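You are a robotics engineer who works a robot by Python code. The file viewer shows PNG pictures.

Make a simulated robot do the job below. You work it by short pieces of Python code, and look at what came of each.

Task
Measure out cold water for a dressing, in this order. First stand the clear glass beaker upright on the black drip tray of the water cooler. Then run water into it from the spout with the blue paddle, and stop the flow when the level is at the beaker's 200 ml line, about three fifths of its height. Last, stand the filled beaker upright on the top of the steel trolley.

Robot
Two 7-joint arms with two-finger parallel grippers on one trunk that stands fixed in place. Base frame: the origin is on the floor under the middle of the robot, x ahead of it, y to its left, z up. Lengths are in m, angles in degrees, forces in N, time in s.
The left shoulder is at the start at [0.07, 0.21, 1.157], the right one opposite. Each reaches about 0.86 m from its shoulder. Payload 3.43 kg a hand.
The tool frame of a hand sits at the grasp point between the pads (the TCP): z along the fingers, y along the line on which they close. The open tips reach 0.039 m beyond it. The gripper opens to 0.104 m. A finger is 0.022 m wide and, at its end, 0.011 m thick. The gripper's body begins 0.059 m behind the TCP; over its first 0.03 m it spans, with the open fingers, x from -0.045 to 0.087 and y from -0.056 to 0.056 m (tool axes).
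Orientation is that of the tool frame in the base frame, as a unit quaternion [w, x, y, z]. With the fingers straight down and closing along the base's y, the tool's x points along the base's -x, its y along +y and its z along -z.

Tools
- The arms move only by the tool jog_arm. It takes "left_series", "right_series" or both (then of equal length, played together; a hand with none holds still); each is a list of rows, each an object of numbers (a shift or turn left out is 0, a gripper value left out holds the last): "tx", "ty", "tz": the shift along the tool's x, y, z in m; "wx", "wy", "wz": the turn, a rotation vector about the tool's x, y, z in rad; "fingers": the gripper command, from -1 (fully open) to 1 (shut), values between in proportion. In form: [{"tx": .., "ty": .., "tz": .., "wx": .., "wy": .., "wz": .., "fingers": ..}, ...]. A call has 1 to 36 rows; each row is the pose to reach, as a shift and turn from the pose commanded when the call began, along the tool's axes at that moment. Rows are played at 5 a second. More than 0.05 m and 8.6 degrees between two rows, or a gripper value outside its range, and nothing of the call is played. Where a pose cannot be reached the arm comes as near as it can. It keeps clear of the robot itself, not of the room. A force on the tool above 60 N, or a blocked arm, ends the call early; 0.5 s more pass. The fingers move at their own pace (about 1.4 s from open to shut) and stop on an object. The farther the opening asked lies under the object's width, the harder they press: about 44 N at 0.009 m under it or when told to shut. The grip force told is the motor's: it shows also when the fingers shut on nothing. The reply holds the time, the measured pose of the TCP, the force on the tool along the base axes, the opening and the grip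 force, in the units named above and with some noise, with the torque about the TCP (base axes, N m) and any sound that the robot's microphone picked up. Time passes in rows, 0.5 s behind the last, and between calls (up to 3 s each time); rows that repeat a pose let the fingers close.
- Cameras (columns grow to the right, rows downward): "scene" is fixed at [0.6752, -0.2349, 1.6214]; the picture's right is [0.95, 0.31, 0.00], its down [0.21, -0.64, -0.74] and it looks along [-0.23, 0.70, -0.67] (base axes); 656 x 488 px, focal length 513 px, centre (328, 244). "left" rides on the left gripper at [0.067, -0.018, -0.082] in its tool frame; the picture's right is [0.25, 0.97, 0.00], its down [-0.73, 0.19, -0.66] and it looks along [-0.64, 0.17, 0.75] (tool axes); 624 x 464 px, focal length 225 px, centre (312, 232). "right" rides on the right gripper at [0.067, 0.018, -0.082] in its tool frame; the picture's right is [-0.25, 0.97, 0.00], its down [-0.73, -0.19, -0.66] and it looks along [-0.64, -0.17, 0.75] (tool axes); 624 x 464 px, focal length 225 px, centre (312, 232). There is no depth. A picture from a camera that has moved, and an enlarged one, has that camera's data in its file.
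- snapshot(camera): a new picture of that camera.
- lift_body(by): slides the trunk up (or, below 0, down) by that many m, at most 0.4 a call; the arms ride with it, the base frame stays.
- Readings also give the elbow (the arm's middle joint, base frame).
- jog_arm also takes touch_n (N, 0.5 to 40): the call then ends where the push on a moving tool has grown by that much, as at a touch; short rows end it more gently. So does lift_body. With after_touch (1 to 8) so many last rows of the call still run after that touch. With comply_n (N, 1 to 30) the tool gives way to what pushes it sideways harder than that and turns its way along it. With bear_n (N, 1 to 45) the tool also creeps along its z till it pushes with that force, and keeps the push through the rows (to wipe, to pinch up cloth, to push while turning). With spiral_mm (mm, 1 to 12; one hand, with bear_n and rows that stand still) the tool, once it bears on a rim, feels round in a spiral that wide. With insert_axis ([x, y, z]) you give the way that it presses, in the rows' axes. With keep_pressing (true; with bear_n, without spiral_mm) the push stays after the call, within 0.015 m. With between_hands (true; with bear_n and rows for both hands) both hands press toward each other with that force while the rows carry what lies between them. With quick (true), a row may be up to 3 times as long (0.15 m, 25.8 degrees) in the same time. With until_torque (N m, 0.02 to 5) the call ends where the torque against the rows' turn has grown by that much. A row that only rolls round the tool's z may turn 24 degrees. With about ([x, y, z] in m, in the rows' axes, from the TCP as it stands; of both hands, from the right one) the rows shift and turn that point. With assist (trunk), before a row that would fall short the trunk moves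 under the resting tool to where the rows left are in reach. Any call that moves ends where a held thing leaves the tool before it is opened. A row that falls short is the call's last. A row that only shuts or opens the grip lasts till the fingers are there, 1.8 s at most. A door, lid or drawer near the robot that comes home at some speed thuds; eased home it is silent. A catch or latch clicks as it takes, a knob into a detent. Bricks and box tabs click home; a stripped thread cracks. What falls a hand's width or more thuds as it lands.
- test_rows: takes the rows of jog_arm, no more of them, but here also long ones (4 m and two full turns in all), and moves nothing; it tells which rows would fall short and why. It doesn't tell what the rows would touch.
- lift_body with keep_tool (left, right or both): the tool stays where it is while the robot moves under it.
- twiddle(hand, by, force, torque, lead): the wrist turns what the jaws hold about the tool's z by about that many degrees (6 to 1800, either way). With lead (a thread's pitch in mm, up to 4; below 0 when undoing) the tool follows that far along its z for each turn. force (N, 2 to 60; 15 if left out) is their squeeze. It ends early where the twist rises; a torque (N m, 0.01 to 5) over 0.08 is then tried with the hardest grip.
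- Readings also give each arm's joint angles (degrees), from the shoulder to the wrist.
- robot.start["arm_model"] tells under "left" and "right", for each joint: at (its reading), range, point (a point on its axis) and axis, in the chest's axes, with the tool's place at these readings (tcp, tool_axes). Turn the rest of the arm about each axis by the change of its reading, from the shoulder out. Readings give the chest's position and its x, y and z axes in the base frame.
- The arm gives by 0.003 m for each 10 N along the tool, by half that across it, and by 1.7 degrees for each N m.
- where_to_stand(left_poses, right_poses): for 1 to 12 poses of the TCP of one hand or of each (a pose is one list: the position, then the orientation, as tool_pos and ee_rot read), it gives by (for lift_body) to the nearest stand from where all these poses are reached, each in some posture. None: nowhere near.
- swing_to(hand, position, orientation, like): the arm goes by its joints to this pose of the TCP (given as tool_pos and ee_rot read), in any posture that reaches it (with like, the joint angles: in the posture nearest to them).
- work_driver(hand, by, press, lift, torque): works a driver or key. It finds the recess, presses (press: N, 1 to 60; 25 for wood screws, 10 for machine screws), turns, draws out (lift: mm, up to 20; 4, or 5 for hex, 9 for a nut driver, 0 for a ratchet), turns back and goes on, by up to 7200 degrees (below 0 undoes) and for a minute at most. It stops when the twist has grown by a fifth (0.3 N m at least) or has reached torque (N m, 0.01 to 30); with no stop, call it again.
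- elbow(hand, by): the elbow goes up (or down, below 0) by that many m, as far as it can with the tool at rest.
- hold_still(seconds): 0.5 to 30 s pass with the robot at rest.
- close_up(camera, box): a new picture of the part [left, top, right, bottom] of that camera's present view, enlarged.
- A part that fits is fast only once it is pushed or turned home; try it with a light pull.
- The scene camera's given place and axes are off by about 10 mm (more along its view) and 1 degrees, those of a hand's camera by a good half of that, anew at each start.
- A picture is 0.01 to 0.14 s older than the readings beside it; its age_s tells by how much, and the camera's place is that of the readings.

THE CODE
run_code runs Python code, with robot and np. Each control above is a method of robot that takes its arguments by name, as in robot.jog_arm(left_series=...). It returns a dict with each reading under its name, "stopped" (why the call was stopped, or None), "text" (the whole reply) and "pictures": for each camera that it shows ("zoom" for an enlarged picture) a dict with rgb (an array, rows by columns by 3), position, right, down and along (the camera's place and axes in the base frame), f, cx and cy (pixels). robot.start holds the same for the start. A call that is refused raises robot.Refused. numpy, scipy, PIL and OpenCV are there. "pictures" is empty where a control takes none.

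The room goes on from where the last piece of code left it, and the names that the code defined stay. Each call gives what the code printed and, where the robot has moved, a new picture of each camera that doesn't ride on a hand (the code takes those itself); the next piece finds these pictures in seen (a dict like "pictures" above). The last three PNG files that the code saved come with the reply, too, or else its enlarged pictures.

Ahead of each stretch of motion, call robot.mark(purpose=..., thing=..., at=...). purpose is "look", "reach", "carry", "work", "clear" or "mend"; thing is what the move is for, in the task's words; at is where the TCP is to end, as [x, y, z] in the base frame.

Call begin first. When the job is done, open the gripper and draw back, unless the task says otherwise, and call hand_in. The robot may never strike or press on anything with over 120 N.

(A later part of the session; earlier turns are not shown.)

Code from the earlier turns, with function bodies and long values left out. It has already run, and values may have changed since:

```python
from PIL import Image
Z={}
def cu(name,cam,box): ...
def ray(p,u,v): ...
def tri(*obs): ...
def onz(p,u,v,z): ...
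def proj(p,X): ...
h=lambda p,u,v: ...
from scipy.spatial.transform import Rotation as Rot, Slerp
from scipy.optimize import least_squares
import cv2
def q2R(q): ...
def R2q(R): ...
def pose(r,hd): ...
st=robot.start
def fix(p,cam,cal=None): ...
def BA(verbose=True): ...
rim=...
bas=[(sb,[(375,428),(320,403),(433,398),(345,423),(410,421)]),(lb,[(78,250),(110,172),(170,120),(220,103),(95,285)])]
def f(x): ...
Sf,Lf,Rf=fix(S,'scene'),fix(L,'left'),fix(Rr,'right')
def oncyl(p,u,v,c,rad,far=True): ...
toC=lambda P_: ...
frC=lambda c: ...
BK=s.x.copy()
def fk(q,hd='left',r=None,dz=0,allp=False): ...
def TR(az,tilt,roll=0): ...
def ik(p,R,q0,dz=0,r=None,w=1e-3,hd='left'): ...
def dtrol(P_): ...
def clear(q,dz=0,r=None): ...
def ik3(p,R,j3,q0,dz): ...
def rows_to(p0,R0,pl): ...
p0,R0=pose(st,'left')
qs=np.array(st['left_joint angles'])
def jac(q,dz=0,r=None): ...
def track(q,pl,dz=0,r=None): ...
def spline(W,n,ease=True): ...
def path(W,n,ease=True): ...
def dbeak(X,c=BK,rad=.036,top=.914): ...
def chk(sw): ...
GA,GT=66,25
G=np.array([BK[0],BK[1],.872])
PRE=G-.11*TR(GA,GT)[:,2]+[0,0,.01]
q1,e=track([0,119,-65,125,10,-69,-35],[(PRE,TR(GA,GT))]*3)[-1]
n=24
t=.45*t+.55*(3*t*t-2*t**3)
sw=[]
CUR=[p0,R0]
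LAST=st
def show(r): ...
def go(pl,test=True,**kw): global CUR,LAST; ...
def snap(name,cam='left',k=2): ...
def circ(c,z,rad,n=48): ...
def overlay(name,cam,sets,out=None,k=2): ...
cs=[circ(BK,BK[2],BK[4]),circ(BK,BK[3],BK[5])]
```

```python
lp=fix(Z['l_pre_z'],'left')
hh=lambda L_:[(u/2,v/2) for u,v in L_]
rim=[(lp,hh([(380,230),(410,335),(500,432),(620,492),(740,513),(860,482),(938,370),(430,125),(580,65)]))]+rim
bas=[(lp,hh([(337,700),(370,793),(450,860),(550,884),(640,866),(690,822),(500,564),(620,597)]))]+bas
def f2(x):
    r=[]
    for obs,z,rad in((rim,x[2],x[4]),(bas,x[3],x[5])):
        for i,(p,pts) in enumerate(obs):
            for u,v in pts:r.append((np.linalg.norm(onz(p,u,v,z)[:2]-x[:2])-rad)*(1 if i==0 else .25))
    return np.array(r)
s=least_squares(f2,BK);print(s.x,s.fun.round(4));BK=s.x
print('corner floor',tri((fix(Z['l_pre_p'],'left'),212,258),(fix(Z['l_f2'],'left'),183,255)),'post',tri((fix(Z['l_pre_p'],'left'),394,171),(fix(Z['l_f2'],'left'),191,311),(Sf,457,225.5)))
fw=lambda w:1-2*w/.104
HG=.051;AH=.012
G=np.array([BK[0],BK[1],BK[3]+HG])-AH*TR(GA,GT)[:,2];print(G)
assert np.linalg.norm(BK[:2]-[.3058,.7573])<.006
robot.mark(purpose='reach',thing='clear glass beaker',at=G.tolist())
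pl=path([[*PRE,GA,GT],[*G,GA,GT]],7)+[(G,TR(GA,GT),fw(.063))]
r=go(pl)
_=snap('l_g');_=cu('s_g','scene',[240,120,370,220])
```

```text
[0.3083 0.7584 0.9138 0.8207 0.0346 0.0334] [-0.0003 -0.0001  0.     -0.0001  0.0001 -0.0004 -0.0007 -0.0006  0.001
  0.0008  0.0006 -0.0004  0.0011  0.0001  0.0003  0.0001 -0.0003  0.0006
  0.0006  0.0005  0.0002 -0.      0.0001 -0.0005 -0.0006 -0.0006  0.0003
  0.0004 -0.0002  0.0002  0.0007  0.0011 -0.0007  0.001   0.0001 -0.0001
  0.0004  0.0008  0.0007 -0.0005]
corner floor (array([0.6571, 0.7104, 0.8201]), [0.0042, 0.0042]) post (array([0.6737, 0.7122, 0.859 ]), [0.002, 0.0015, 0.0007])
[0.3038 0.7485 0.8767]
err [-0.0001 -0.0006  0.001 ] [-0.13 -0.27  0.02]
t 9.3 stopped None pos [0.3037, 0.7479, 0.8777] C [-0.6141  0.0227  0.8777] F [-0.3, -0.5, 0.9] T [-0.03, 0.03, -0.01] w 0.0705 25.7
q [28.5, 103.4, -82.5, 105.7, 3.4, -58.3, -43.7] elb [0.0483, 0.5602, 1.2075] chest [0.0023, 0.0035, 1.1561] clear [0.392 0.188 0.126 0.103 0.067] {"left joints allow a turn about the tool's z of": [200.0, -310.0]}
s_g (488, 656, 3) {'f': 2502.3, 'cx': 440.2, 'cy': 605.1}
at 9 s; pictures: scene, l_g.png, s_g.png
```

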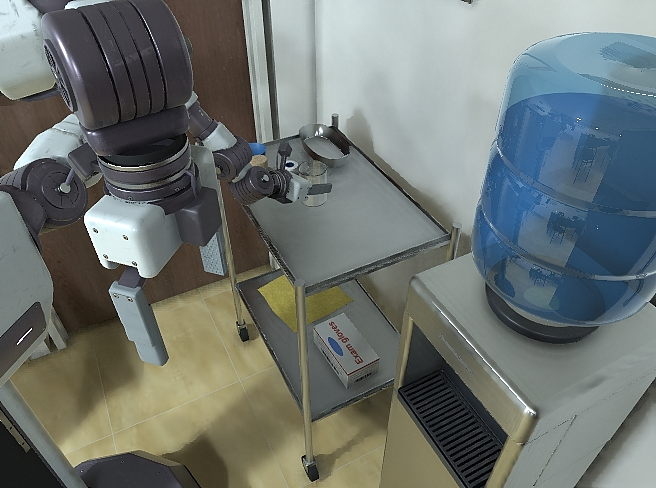

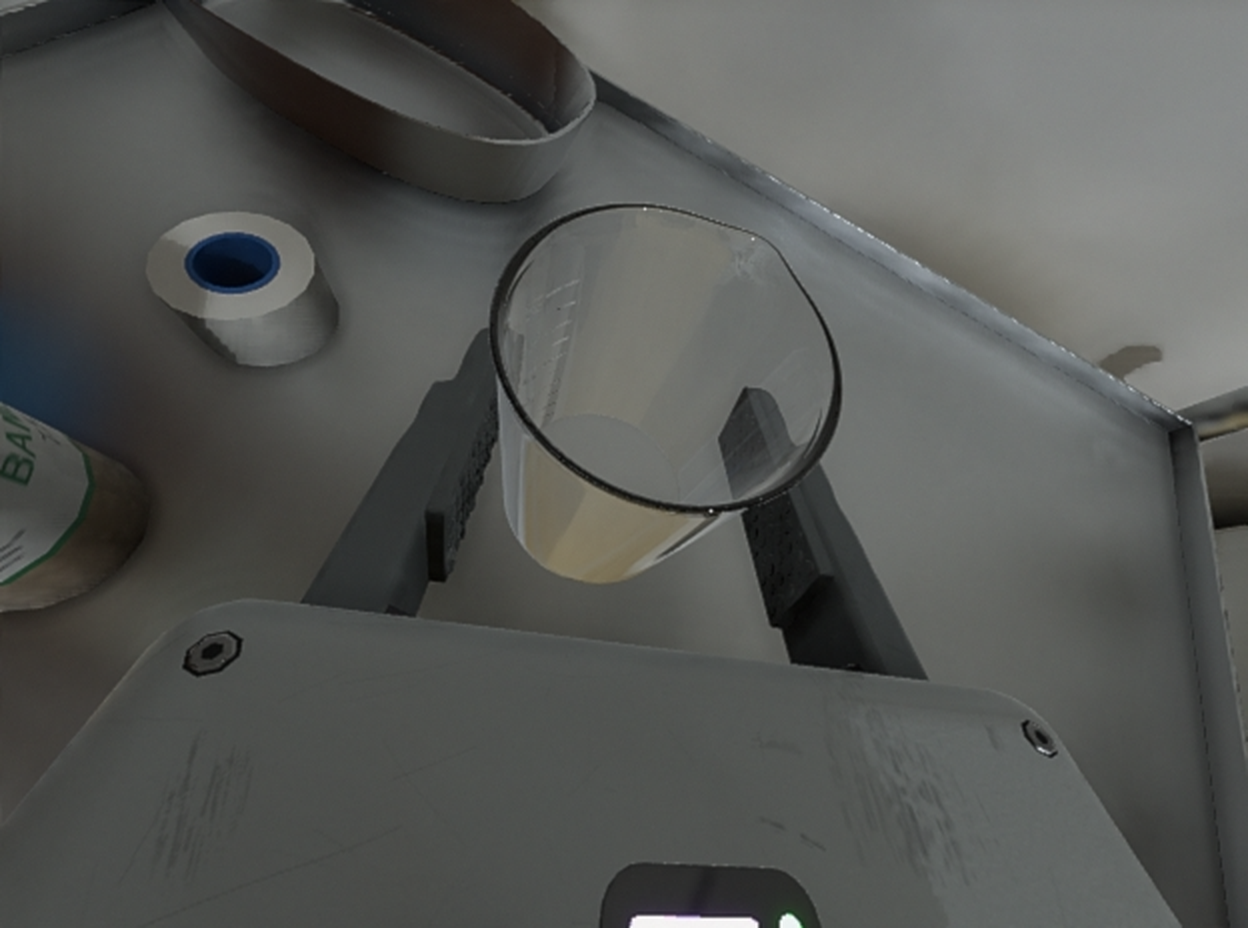

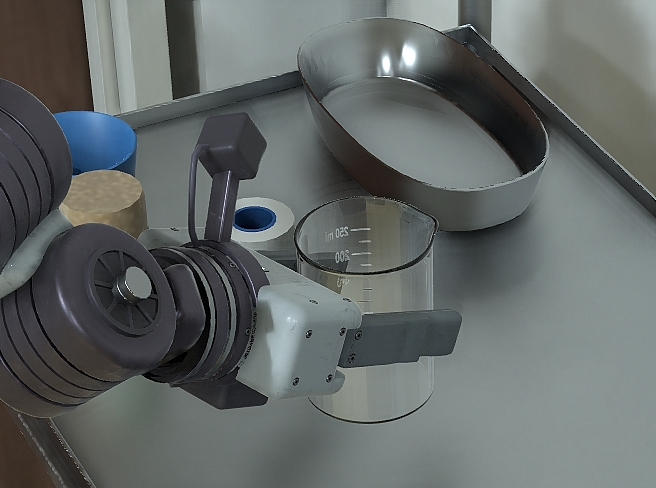

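```python
pg,Rg=pose(LAST,'left');BT=Rg.T@(np.array([BK[0],BK[1],BK[3]])-pg);print('base in tool',BT)
FR=frC([-.082,-.10,.81])
W=[[*G,GA,GT],[*(G+[.012,-.012,.05]),GA-2,GT],[.47,.56,.95,36,GT],[*frC([-.2,-.09,.935]),16,GT],[*FR,22,GT]]
pl=path(W,26)
for it,(q,e) in list(zip(pl,track(LAST['left_joint angles'],pl)))[1::2]:
    F=[toC(it[0]+it[1]@[0,y,.045]) for y in(-.05,0,.05)]
    print('  ',toC(it[0]).round(3),q.round(0),round(e,3),np.array(clear(q)),round(min(np.hypot(max(-.16-c[0],0),max(-.005-c[1],0)) for c in F),3))
tx=robot.test_rows(left_series=rows_to(*CUR,pl+path([[*FR,22,GT],[*frC([-.066,-.05,.745]),30,GT],[*frC([-.054,.011,.725]),35,GT]],6)))['text'];print(tx)
assert 'every' in tx
robot.mark(purpose='carry',thing='clear glass beaker',at=frC([-.054,.011,.726]).tolist())
r=go(pl)
_=snap('l_fr');_=cu('s_fr','scene',[300,270,560,488]);_=snap('r_fr','right')
```

```text
base in tool [-0.0468 -0.0004  0.0345]
   [-0.606  0.023  0.912] [ 31. 107. -79. 108.  -4. -57. -42.] 0.0 [0.412 0.22  0.158 0.135 0.099] 0.413
   [-0.588  0.023  0.93 ] [ 33. 108. -76. 111.  -8. -57. -43.] 0.0 [0.421 0.238 0.177 0.153 0.118] 0.393
   [-0.55   0.024  0.938] [ 34. 107. -73. 114.  -9. -58. -46.] 0.0 [0.416 0.244 0.185 0.161 0.126] 0.351
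   [-0.493  0.025  0.945] [ 35. 104. -69. 117. -10. -58. -51.] 0.0 [0.4   0.246 0.191 0.168 0.132] 0.288
   [-0.426  0.021  0.949] [ 36.  99. -65. 119. -11. -59. -58.] 0.0 [0.374 0.244 0.193 0.172 0.136] 0.215
   [-0.364  0.007  0.95 ] [ 37.  95. -62. 122. -11. -60. -64.] 0.0 [0.349 0.241 0.18  0.154 0.137] 0.148
   [-0.309 -0.023  0.948] [ 37.  91. -61. 126.  -7. -61. -72.] 0.0 [0.327 0.23  0.177 0.143 0.122] 0.089
   [-0.254 -0.06   0.943] [ 37.  85. -62. 130.  -2. -63. -82.] 0.0 [0.298 0.212 0.179 0.143 0.115] 0.051
   [-0.206 -0.088  0.936] [ 38.  77. -61. 132.  -1. -67. -89.] 0.0 [0.258 0.193 0.186 0.153 0.131] 0.054
   [-0.166 -0.1    0.917] [  36.   66.  -66.  129.   26.  -72. -116.] 0.0 [0.205 0.16  0.16  0.162 0.149] 0.046
   [-0.13  -0.104  0.88 ] [  40.   54.  -78.  121.   60.  -71. -144.] 0.0 [0.162 0.141 0.157 0.168 0.164] 0.039
   [-0.102 -0.103  0.841] [  39.   46.  -81.  111.   65.  -69. -146.] 0.0 [0.143 0.128 0.169 0.182 0.182] 0.04
   [-0.082 -0.1    0.81 ] [  39.   41.  -81.  102.   64.  -68. -143.] 0.0 [0.136 0.123 0.18  0.199 0.199] 0.038
every row is in reach
err [-0.1668  0.3398  0.1394] [ 0.29 -0.11 23.81]
t 11.6 stopped stopped in row 10 (left hand): the held thing left the tool; the commanded pose is now the measured one pos [0.4273, 0.6253, 0.9494] C [-0.44    0.023   0.9494] F [-0.4, -0.8, -0.5] T [-0.02, 0.0, 0.03] w 0.0623 0.0
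q [36.3, 101.1, -65.3, 120.1, -12.1, -60.0, -55.4] elb [0.0571, 0.5635, 1.1971] chest [0.0041, 0.0028, 1.1558] clear [0.382 0.249 0.198 0.175 0.139] {"left joints allow a turn about the tool's z of": [120.0, -230.0], 'stopped in row 10 (left hand)': 'the held thing left the tool; the commanded pose is now the measured one'}
s_fr (488, 656, 3) {'f': 1147.8, 'cx': 99.7, 'cy': -58.2}
at 12 s; pictures: scene, l_fr.png, s_fr.png, r_fr.png
```

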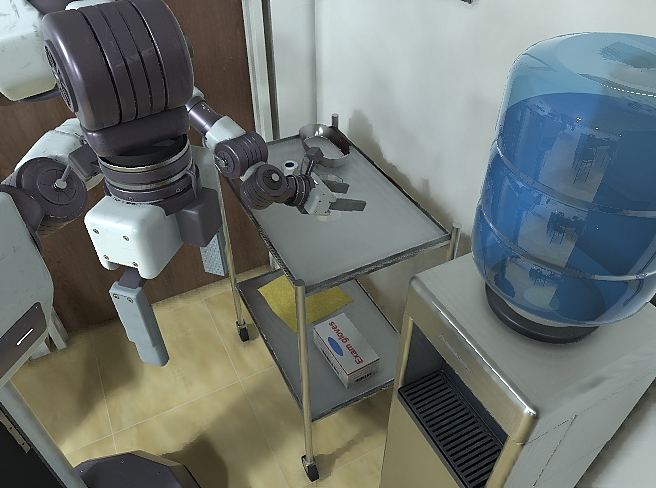

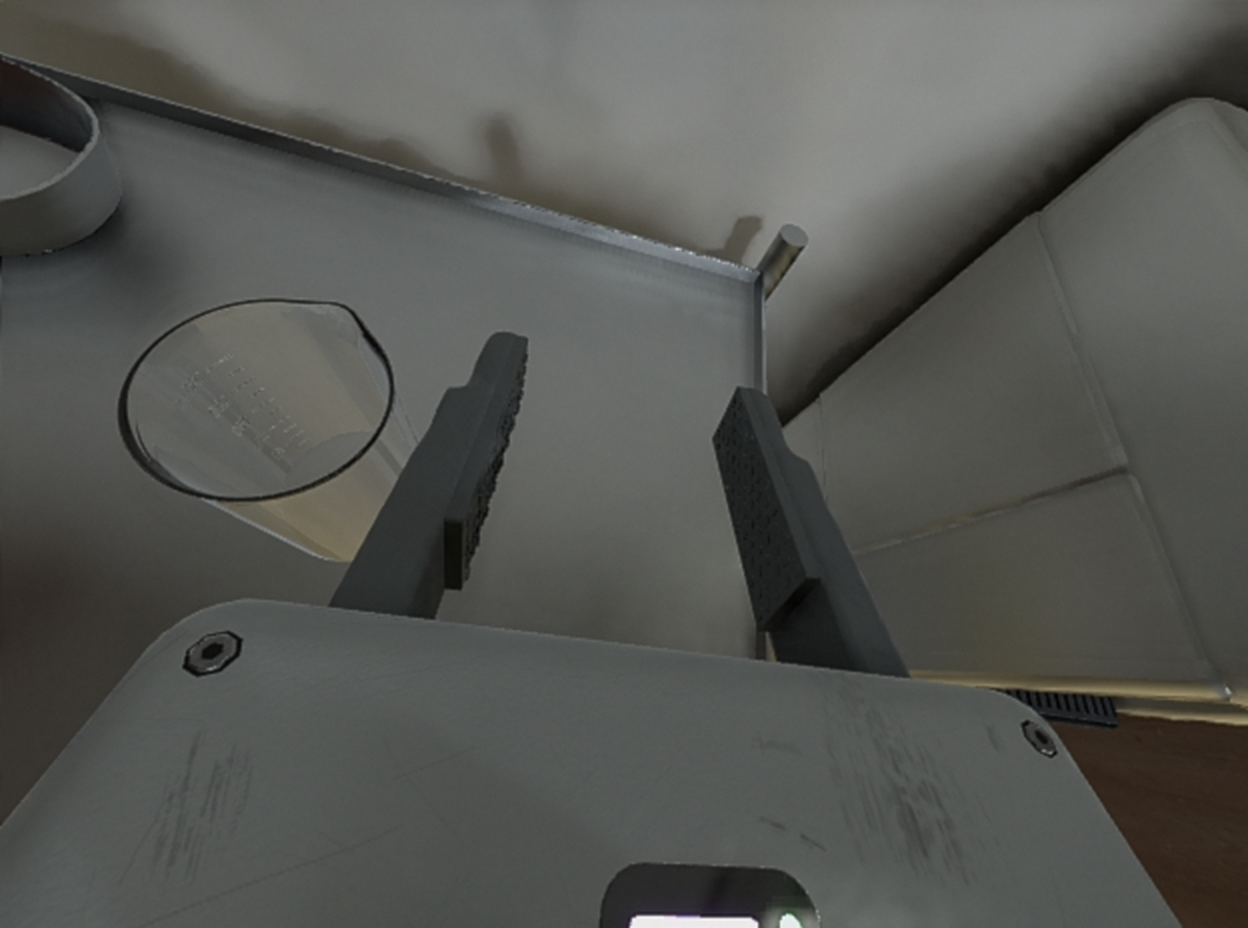

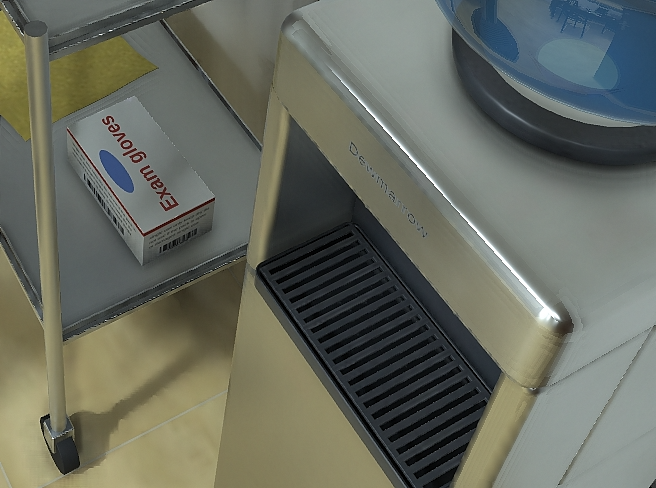

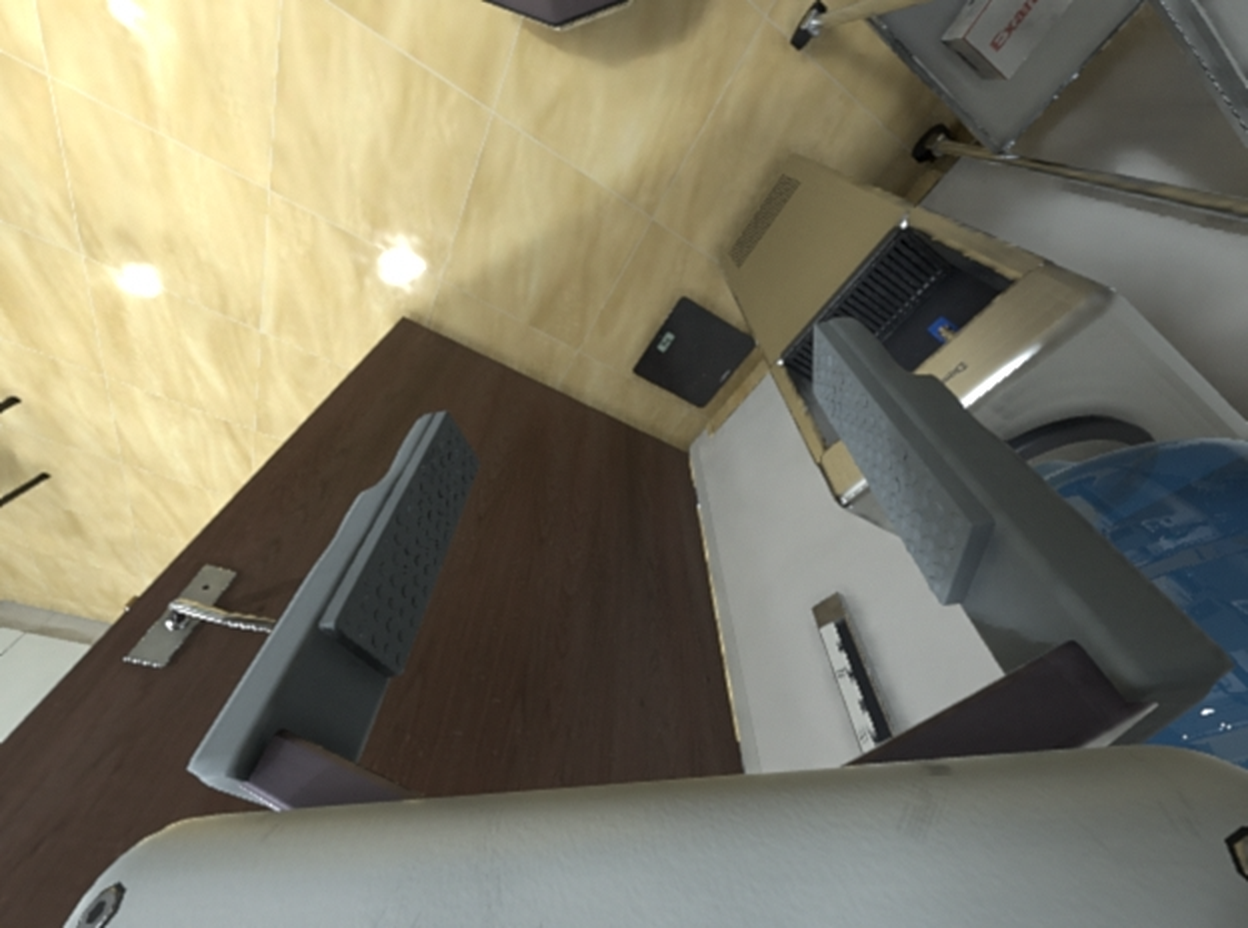

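```python
print(LAST['text'])
cu('l_m','left',[40,130,240,300]);cu('s_m','scene',[270,150,380,240])
g=fix(Z['l_g'],'left')
overlay('l_g','left',[circ(BK,BK[2],BK[4]),circ(BK,BK[3],BK[5]),np.array([pg+Rg@[x,y,z] for x in(-.0102,.0102) for y in(-.0345,.0345) for z in(.039,.012,0,-.029)])],out='ov')
```

```text
t: 11.6
left_tool_pos: [0.4273, 0.6253, 0.9494]
left_ee_rot: [-0.211, 0.776, 0.327, 0.496]
left_force: [-0.4, -0.8, -0.5]
left_wrist_torque: [-0.02, 0.0, 0.03]
left_grip_width: 0.0623
left_grasp_force: 0.0
left_joint angles: [36.3, 101.1, -65.3, 120.1, -12.1, -60.0, -55.4]
left_elbow: [0.0571, 0.5635, 1.1971]
right_tool_pos: [0.445, 0.0184, 1.281]
right_ee_rot: [-0.001, 0.0, 1.0, -0.001]
right_force: [0.4, 0.3, 0.8]
right_wrist_torque: [0.01, 0.02, -0.02]
right_grip_width: 0.1036
right_grasp_force: 0.0
right_joint angles: [157.7, -16.3, -139.2, 63.2, -80.5, 87.0, 142.9]
right_elbow: [0.2206, -0.0908, 1.4602]
left joints allow a turn about the tool's z of: [120.0, -230.0]
trunk travel left (down, up): [-0.651, 0.289]
chest position: [0.0041, 0.0028, 1.1558]
chest axes: [[1.0, 0.0001, -0.0029], [-0.0001, 1.0, -0.0026], [0.0029, 0.0026, 1.0]]
stopped in row 10 (left hand): the held thing left the tool; the commanded pose is now the measured one
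l_m (464, 624, 3) {'f': 613.0, 'cx': 781.5, 'cy': 278.4}
s_m (488, 656, 3) {'f': 2780.3, 'cx': 344.3, 'cy': 509.7}
at 12 s; pictures: l_m.png, s_m.png, ov.png
```

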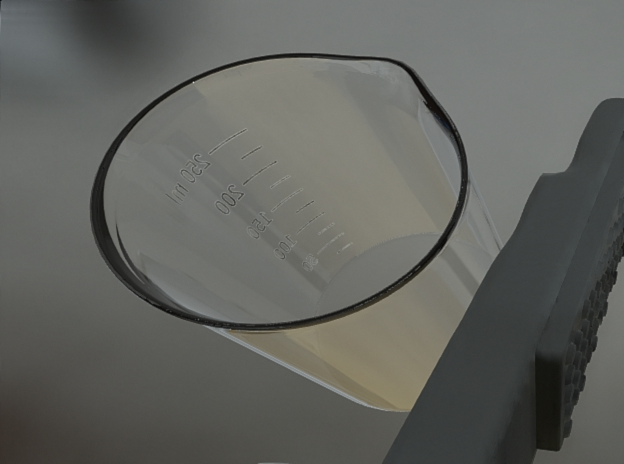

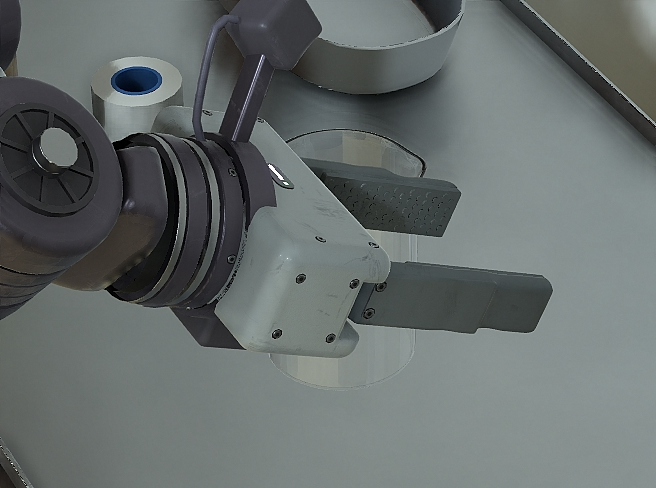

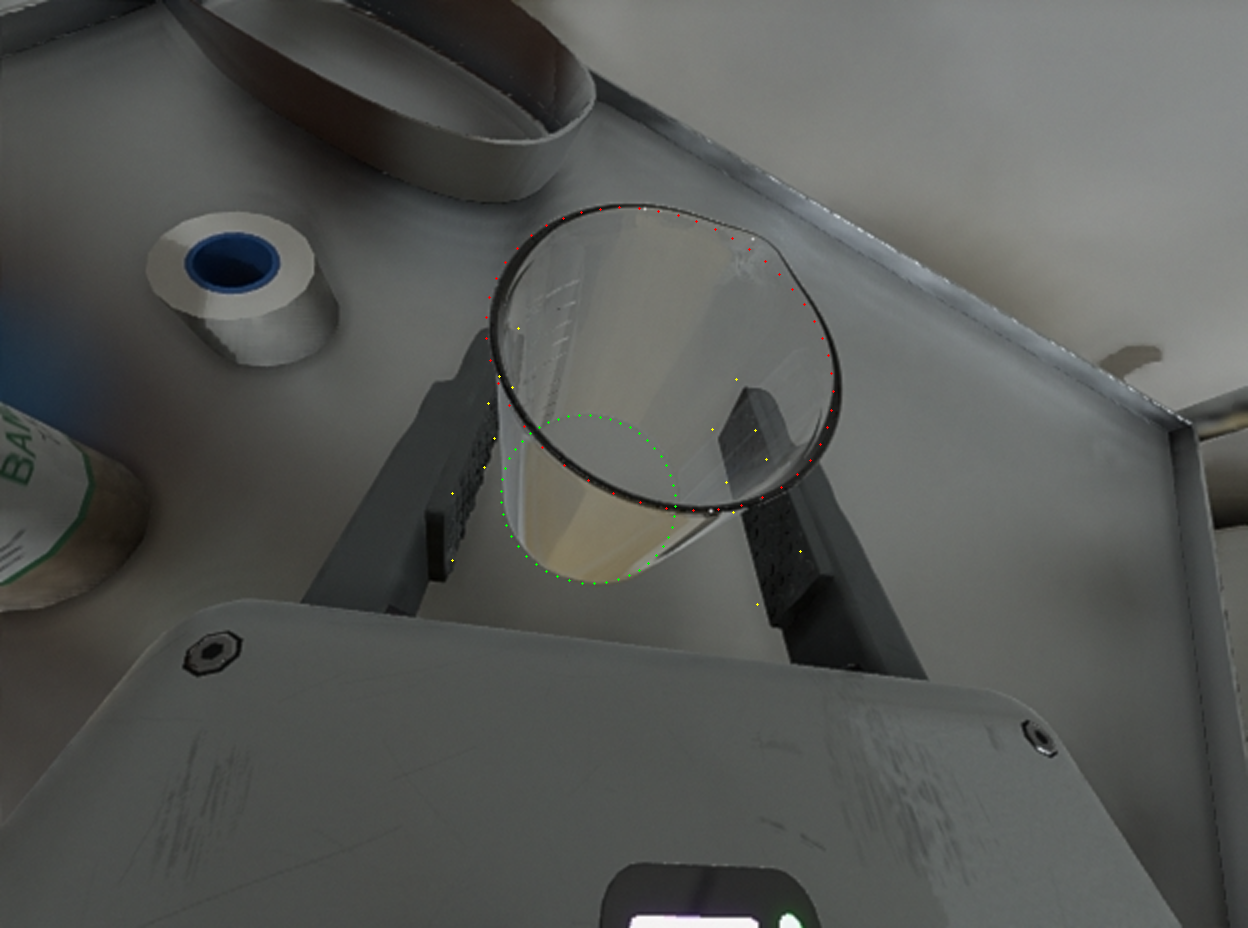

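```python
def padfit(name,ps,a,b):
    p=fix(Z[name],'left');pp,RR=ps
    f=lambda x:np.concatenate([proj(p,pp+RR@[.0102,x[0],x[1]])-np.array(a)/2]+([proj(p,pp+RR@[-.0102,x[0],x[1]])-np.array(b)/2] if b else []))
    s=least_squares(f,[0,0]);return s.x,abs(s.fun).max().round(1)
pm=pose(LAST,'left')
print('grip R tip',padfit('l_g',(pg,Rg),(748,388),(719,438)),'R back',padfit('l_g',(pg,Rg),(815,577),(772,627)),'L back',padfit('l_g',(pg,Rg),(444,514),(444,579)))
print('now R tip',padfit('l_fr',pm,(739,388),(713,438)),'R back',padfit('l_fr',pm,(806,579),(762,629)),'L back',padfit('l_fr',pm,(461,520),(461,588)),'L tip',padfit('l_fr',pm,(527,338),None))
lm=fix(Z['l_m'],'left');sm=fix(Z['s_m'],'scene')
def fitc(p,pts,z,rad=None):
    Q=np.array([onz(p,u,v,z)[:2] for u,v in pts])
    s=least_squares(lambda x:np.linalg.norm(Q-x[:2],axis=1)-(rad or x[2]),[*Q.mean(0),.034]);return s.x,abs(s.fun).max().round(4)
print(fitc(lm,[(97,205),(125,132),(200,75),(290,55),(464,180),(430,258),(350,309),(255,327),(170,308),(115,262)],BK[2]))
print(fitc(sm,[(268,356),(300,383),(345,390),(390,378),(414,350)],BK[3]))
```

```text
grip R tip (array([0.0368, 0.0347]), np.float64(1.0)) R back (array([ 0.0361, -0.0347]), np.float64(1.1)) L back (array([-0.0347, -0.0338]), np.float64(0.6))
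now R tip (array([0.0343, 0.0337]), np.float64(0.3)) R back (array([ 0.0343, -0.0355]), np.float64(0.7)) L back (array([-0.031, -0.035]), np.float64(0.6)) L tip (array([-0.031 ,  0.0344]), np.float64(0.0))
(array([0.3644, 0.7119, 0.0348]), np.float64(0.0005))
(array([0.3599, 0.7085, 0.0343]), np.float64(0.0))
at 12 s; pictures: none, as the robot has not moved
```

```python
B2=np.array([.3638,.7113,BK[3]]);print('marks',oncyl(lm,260,173,B2,.034))
GA=58
G=B2+[0,0,HG]-.008*TR(GA,GT)[:,2];PRE=G-.085*TR(GA,GT)[:,2]
def azt(R):z=R[:,2];return np.degrees(np.arctan2(z[1],z[0])),np.degrees(-np.arcsin(z[2]))
W=[[*CUR[0],*azt(CUR[1]),fw(.063)],[.365,.592,.953,52,GT,-.9],[*(G-.118*TR(GA,GT)[:,2]+[.012,-.004,.008]),56,GT,-1],[*PRE,GA,GT,-1],[*G,GA,GT,-1]]
pl=path(W,16)
for (p,R,f_),(q,e) in zip(pl,track(LAST['left_joint angles'],pl)):
    w=(1-f_)*.026
    F=[p+R@[x,y,z] for x in(-.011,.011) for y in(-w-.013,-w,w,w+.013) for z in(.039,.02,0,-.04)]
    print(p.round(3),q.round(0),round(min(dbeak(x,B2) for x in F),3))
print(robot.test_rows(left_series=rows_to(*CUR,pl))['text'])
```

```text
marks (array([0.3537, 0.7438, 0.8801]), np.float64(107.27493553009454))
[0.42  0.618 0.951] [ 36. 101. -65. 121. -13. -62. -54.] 0.024
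[0.41  0.61  0.952] [ 37. 101. -65. 124. -17. -64. -50.] 0.02
[0.399 0.602 0.952] [ 37. 102. -65. 126. -22. -67. -45.] 0.02
[0.385 0.596 0.953] [ 38. 102. -65. 129. -29. -70. -38.] 0.022
[0.37  0.592 0.953] [ 38. 102. -64. 131. -38. -72. -29.] 0.028
[0.352 0.593 0.951] [ 37. 104. -65. 133. -38. -73. -26.] 0.036
[0.33  0.599 0.945] [ 44. 108. -81. 134. -11. -74. -48.] 0.043
[0.316 0.608 0.935] [  51.  107. -101.  133.   30.  -72.  -82.] 0.046
[0.316 0.62  0.925] [  51.  106. -104.  130.   35.  -72.  -84.] 0.04
[0.319 0.637 0.912] [  52.  105. -103.  126.   26.  -70.  -75.] 0.033
[0.323 0.652 0.903] [  53.  105. -103.  122.   21.  -67.  -71.] 0.022
[0.329 0.666 0.895] [  54.  103. -103.  119.   17.  -65.  -67.] 0.014
[0.337 0.679 0.888] [  54.  102. -103.  115.   14.  -63.  -65.] 0.011
[0.346 0.69  0.882] [  55.  101. -102.  112.   11.  -61.  -63.] 0.012
[0.354 0.698 0.878] [  56.  100. -102.  109.    9.  -60.  -61.] 0.014
[0.36  0.705 0.875] [  56.   99. -102.  107.    7.  -58.  -60.] 0.016
every row is in reach
at 12 s; pictures: scene
```

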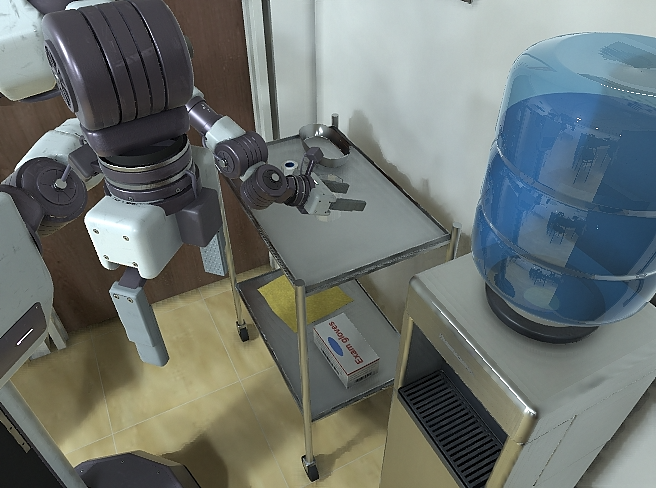

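```python
W=W[:-1]+[[*(PRE*.67+G*.33),GA,GT,-1],[*(PRE*.33+G*.67),GA,GT,-1],W[-1]]
robot.mark(purpose='mend',thing='clear glass beaker',at=G.tolist())
r=go(path(W,16))
assert not r['stopped'] and np.linalg.norm(r['left_force'])<3
r=go([(G,TR(GA,GT),fw(.045))])
_=snap('l_g2');r=robot.snapshot(camera='scene');print(r['t'],r['left_grip_width'],r['left_grasp_force'],r['left_force'])
overlay('l_g2','left',[circ(B2,BK[2],BK[4]),circ(B2,BK[3],BK[5])])
```

```text
err [-0.0007 -0.0009 -0.0001] [-0.26  0.1   0.19]
t 15.6 stopped None pos [0.3593, 0.7043, 0.8749] C [-0.5439  0.031   0.8749] F [0.2, 0.9, -0.5] T [0.0, 0.02, 0.0] w 0.1041 0.0
q [76.0, 100.4, -117.5, 108.0, 6.8, -58.8, -64.8] elb [0.0292, 0.5634, 1.1542] chest [0.0019, 0.0043, 1.1558] clear [0.348 0.169 0.124 0.101 0.065] {"left joints allow a turn about the tool's z of": [110.0, -260.0]}
err [-0.0011 -0.0014  0.0004] [-0.32 -0.05 -0.03]
t 17.0 stopped None pos [0.3589, 0.7038, 0.8754] C [-0.5438  0.0304  0.8754] F [-0.7, 0.7, 1.3] T [0.01, 0.06, -0.03] w 0.07 43.4
q [75.9, 100.5, -117.4, 108.2, 6.8, -58.8, -64.8] elb [0.0258, 0.5674, 1.1498] chest [0.0016, 0.0041, 1.1559] clear [0.348 0.17  0.125 0.101 0.066] {'left_mean force': [0.04, -0.07, 0.8], 'right_mean force': [0.06, 0.09, -0.01], "left joints allow a turn about the tool's z of": [110.0, -260.0]}
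Traceback (most recent call last):
  File "code22", line 7, in <module>
    _=snap('l_g2');r=robot.snapshot(camera='scene');print(r['t'],r['left_grip_width'],r['left_grasp_force'],r['left_force'])
                                                          ~^^^^^
KeyError: 't'
at 17 s; pictures: scene, l_g2.png
```

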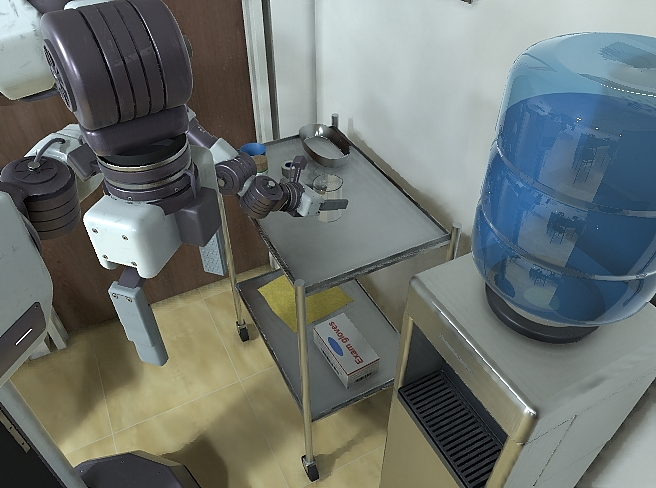

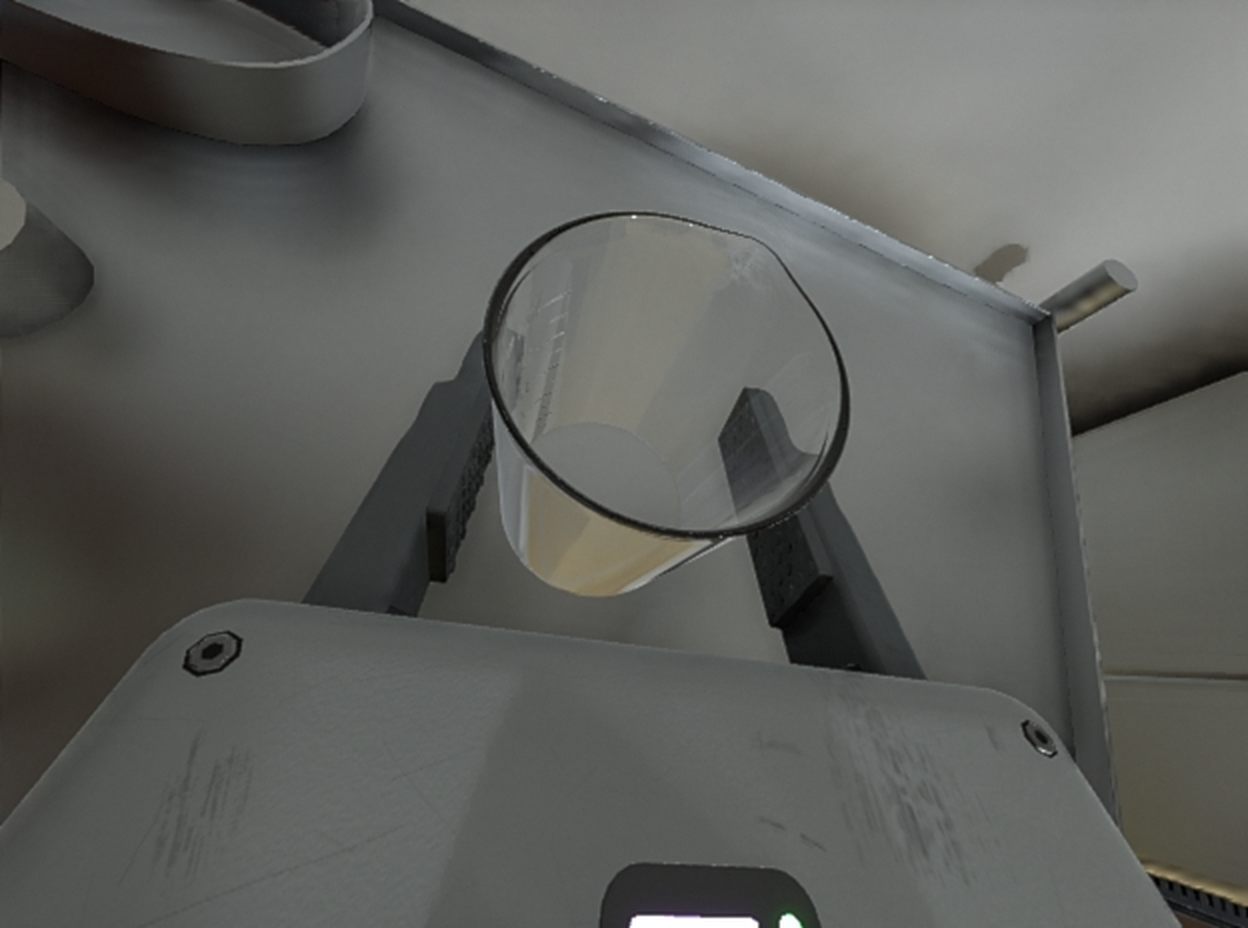

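```python
pg,Rg=pose(LAST,'left')
cu('l_g2z','left',[220,90,450,310])
robot.mark(purpose='carry',thing='clear glass beaker',at=frC([-.054,.011,.724]).tolist())
U=G+[0,0,.015]
r=go([(G+[0,0,z],TR(GA,GT),fw(.045)) for z in(.003,.008,.013,.015)])
cu('l_g3z','left',[220,90,450,310]);cu('s_g3','scene',[270,150,380,240])
```

```text
l_g2z (464, 624, 3) {'f': 473.7, 'cx': 263.5, 'cy': 299.5}
err [-0.001  -0.001  -0.0003] [-0.29 -0.03  0.11]
t 18.2 stopped None pos [0.359, 0.7042, 0.8897] C [-0.5441  0.0307  0.8897] F [0.0, 0.1, -0.5] T [0.04, -0.01, 0.03] w 0.07 44.1
q [77.1, 102.2, -114.8, 109.6, 2.4, -58.8, -64.2] elb [0.0216, 0.5621, 1.1547] chest [0.0018, 0.0044, 1.1558] clear [0.354 0.183 0.138 0.115 0.079] {"left joints allow a turn about the tool's z of": [110.0, -310.0]}
l_g3z (464, 624, 3) {'f': 473.7, 'cx': 263.5, 'cy': 299.5}
s_g3 (488, 656, 3) {'f': 2780.3, 'cx': 344.3, 'cy': 509.7}
at 18 s; pictures: scene, l_g2z.png, l_g3z.png, s_g3.png
```

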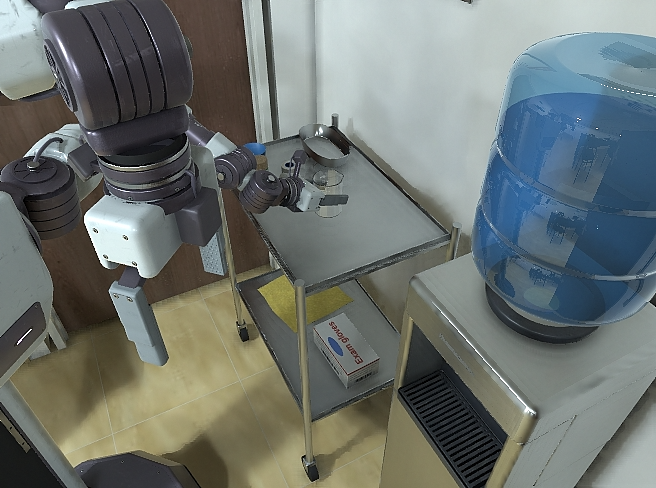

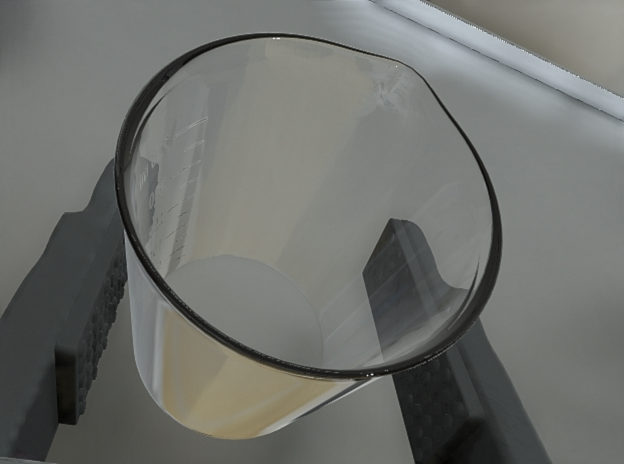

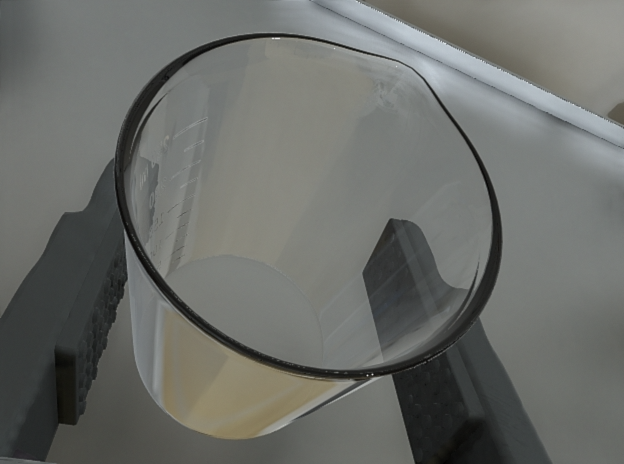

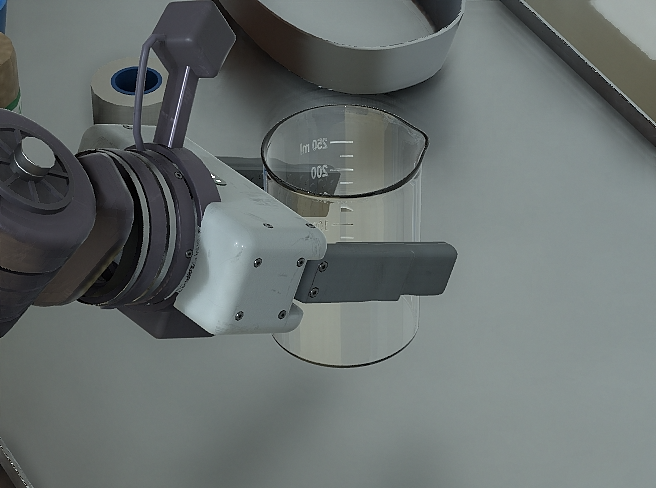

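```python
g2=fix(Z['l_g2z'],'left')
c1=fitc(g2,[(119,170),(140,105),(200,52),(280,35),(480,168),(497,240),(470,315),(400,366),(330,375),(250,353),(170,297),(130,230)],BK[2]);c0=fitc(g2,[(140,375),(175,420),(235,439),(275,430),(220,255),(280,272),(320,325)],BK[3]);print(c1,c0)
BT=Rg.T@(np.array([*c1[0][:2],BK[3]])-pg);print('base in tool',BT)
W=[[*U,GA,GT],[*(G+[.012,-.012,.05]),GA-2,GT],[.48,.555,.945,35,GT],[*frC([-.2,-.09,.932]),16,GT],[*FR,22,GT]]
pl=[(p,R,fw(.045)) for p,R,_ in path(W,28)]
tr=track(LAST['left_joint angles'],pl)
for it,(q,e) in list(zip(pl,tr))[1::3]:print('  ',toC(it[0]).round(3),q.round(0),round(e,3),np.array(clear(q)))
tx=robot.test_rows(left_series=rows_to(*CUR,pl+path([[*FR,22,GT],[*frC([-.066,-.05,.745]),30,GT],[*frC([-.054,.011,.725]),35,GT]],6)))['text'];print(tx)
assert 'every' in tx and min(min(clear(q)[:2]) for q,e in tr)>.11
r=go(pl)
_=snap('l_fr');_=cu('l_frz','left',[200,0,480,200])
```

```text
(array([0.3636, 0.7102, 0.0348]), np.float64(0.0007)) (array([0.3634, 0.7099, 0.0338]), np.float64(0.0001))
base in tool [-0.0461  0.0004  0.0305]
   [-0.535  0.032  0.916] [  80.  104. -111.  111.   -6.  -58.  -63.] 0.0 [0.359 0.207 0.162 0.139 0.103]
   [-0.502  0.032  0.932] [  82.  103. -108.  114.  -11.  -59.  -63.] 0.0 [0.356 0.224 0.179 0.155 0.12 ]
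   [-0.439  0.029  0.941] [  83.   99. -106.  117.  -13.  -59.  -65.] 0.0 [0.344 0.231 0.187 0.164 0.128]
   [-0.365  0.015  0.945] [  83.   93. -106.  120.  -12.  -59.  -67.] 0.0 [0.331 0.232 0.174 0.15  0.132]
   [-0.3   -0.023  0.943] [  82.   89. -107.  126.   -5.  -60.  -74.] 0.0 [0.321 0.221 0.17  0.137 0.118]
   [-0.235 -0.07   0.937] [  79.   83. -109.  130.    7.  -64.  -85.] 0.0 [0.305 0.201 0.178 0.142 0.117]
   [-0.181 -0.097  0.925] [  75.   72. -110.  130.   21.  -71.  -95.] 0.0 [0.278 0.177 0.176 0.158 0.141]
   [-0.134 -0.105  0.883] [  72.   57. -121.  122.   58.  -75. -118.] 0.0 [0.239 0.143 0.144 0.166 0.161]
   [-0.098 -0.103  0.834] [  66.   48. -118.  110.   57.  -77. -113.] 0.0 [0.194 0.125 0.142 0.185 0.185]
every row is in reach
err [ 0.0004 -0.0014  0.0019] [-0.33  0.41 -0.14]
t 25.1 stopped None pos [0.5945, 0.2841, 0.8119] C [-0.0807 -0.1007  0.8119] F [0.0, 0.6, -0.5] T [0.0, 0.0, -0.05] w 0.07 43.6
q [61.8, 43.6, -113.9, 104.9, 58.0, -77.4, -115.0] elb [0.308, 0.4354, 1.0133] chest [0.0035, 0.0022, 1.1557] clear [0.167 0.12  0.156 0.201 0.201] {"left joints allow a turn about the tool's z of": [210.0, -360.0]}
l_frz (464, 624, 3) {'f': 500.5, 'cx': 249.6, 'cy': 517.0}
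at 25 s; pictures: scene, l_fr.png, l_frz.png
```

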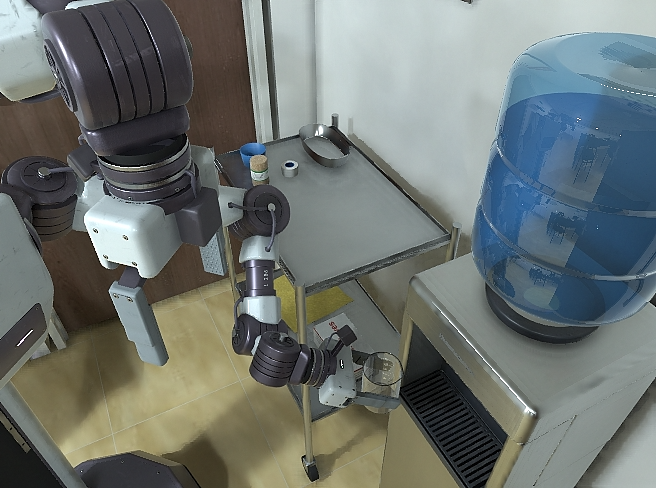

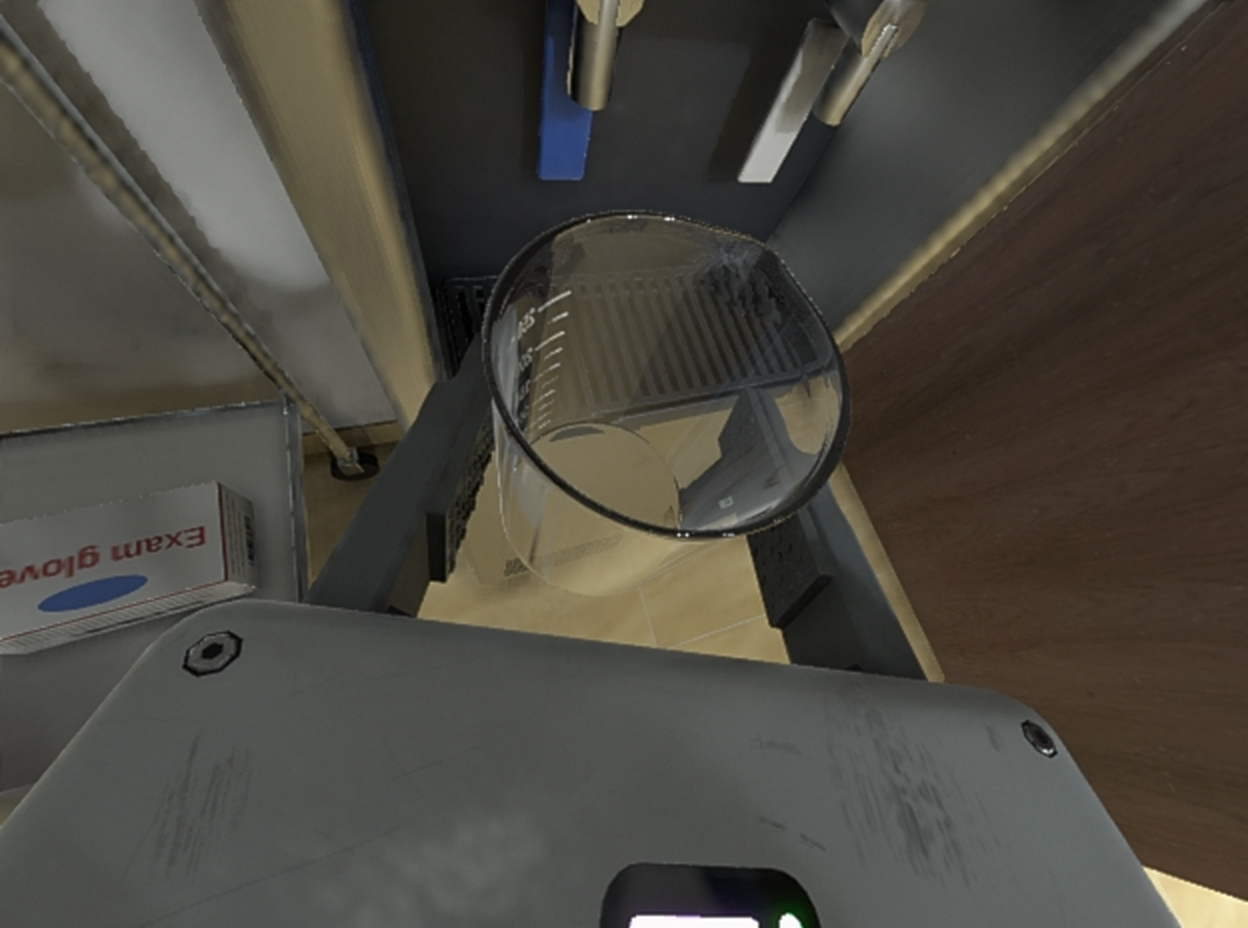

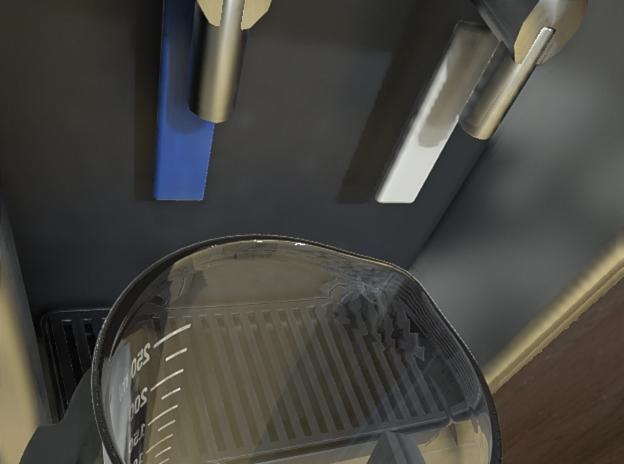

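```python
cu('l_fr_b','left',[225,0,360,100]);cu('l_fr_w','left',[345,0,480,100]);cu('l_fr_t','left',[200,110,440,240])
```

```text
l_fr_b (464, 624, 3) {'f': 1038.2, 'cx': 402.1, 'cy': 1072.4}
l_fr_w (464, 624, 3) {'f': 1038.2, 'cx': -152.5, 'cy': 1072.4}
l_fr_t (464, 624, 3) {'f': 584.0, 'cx': 291.2, 'cy': 380.2}
at 25 s; pictures: l_fr_b.png, l_fr_w.png, l_fr_t.png
```

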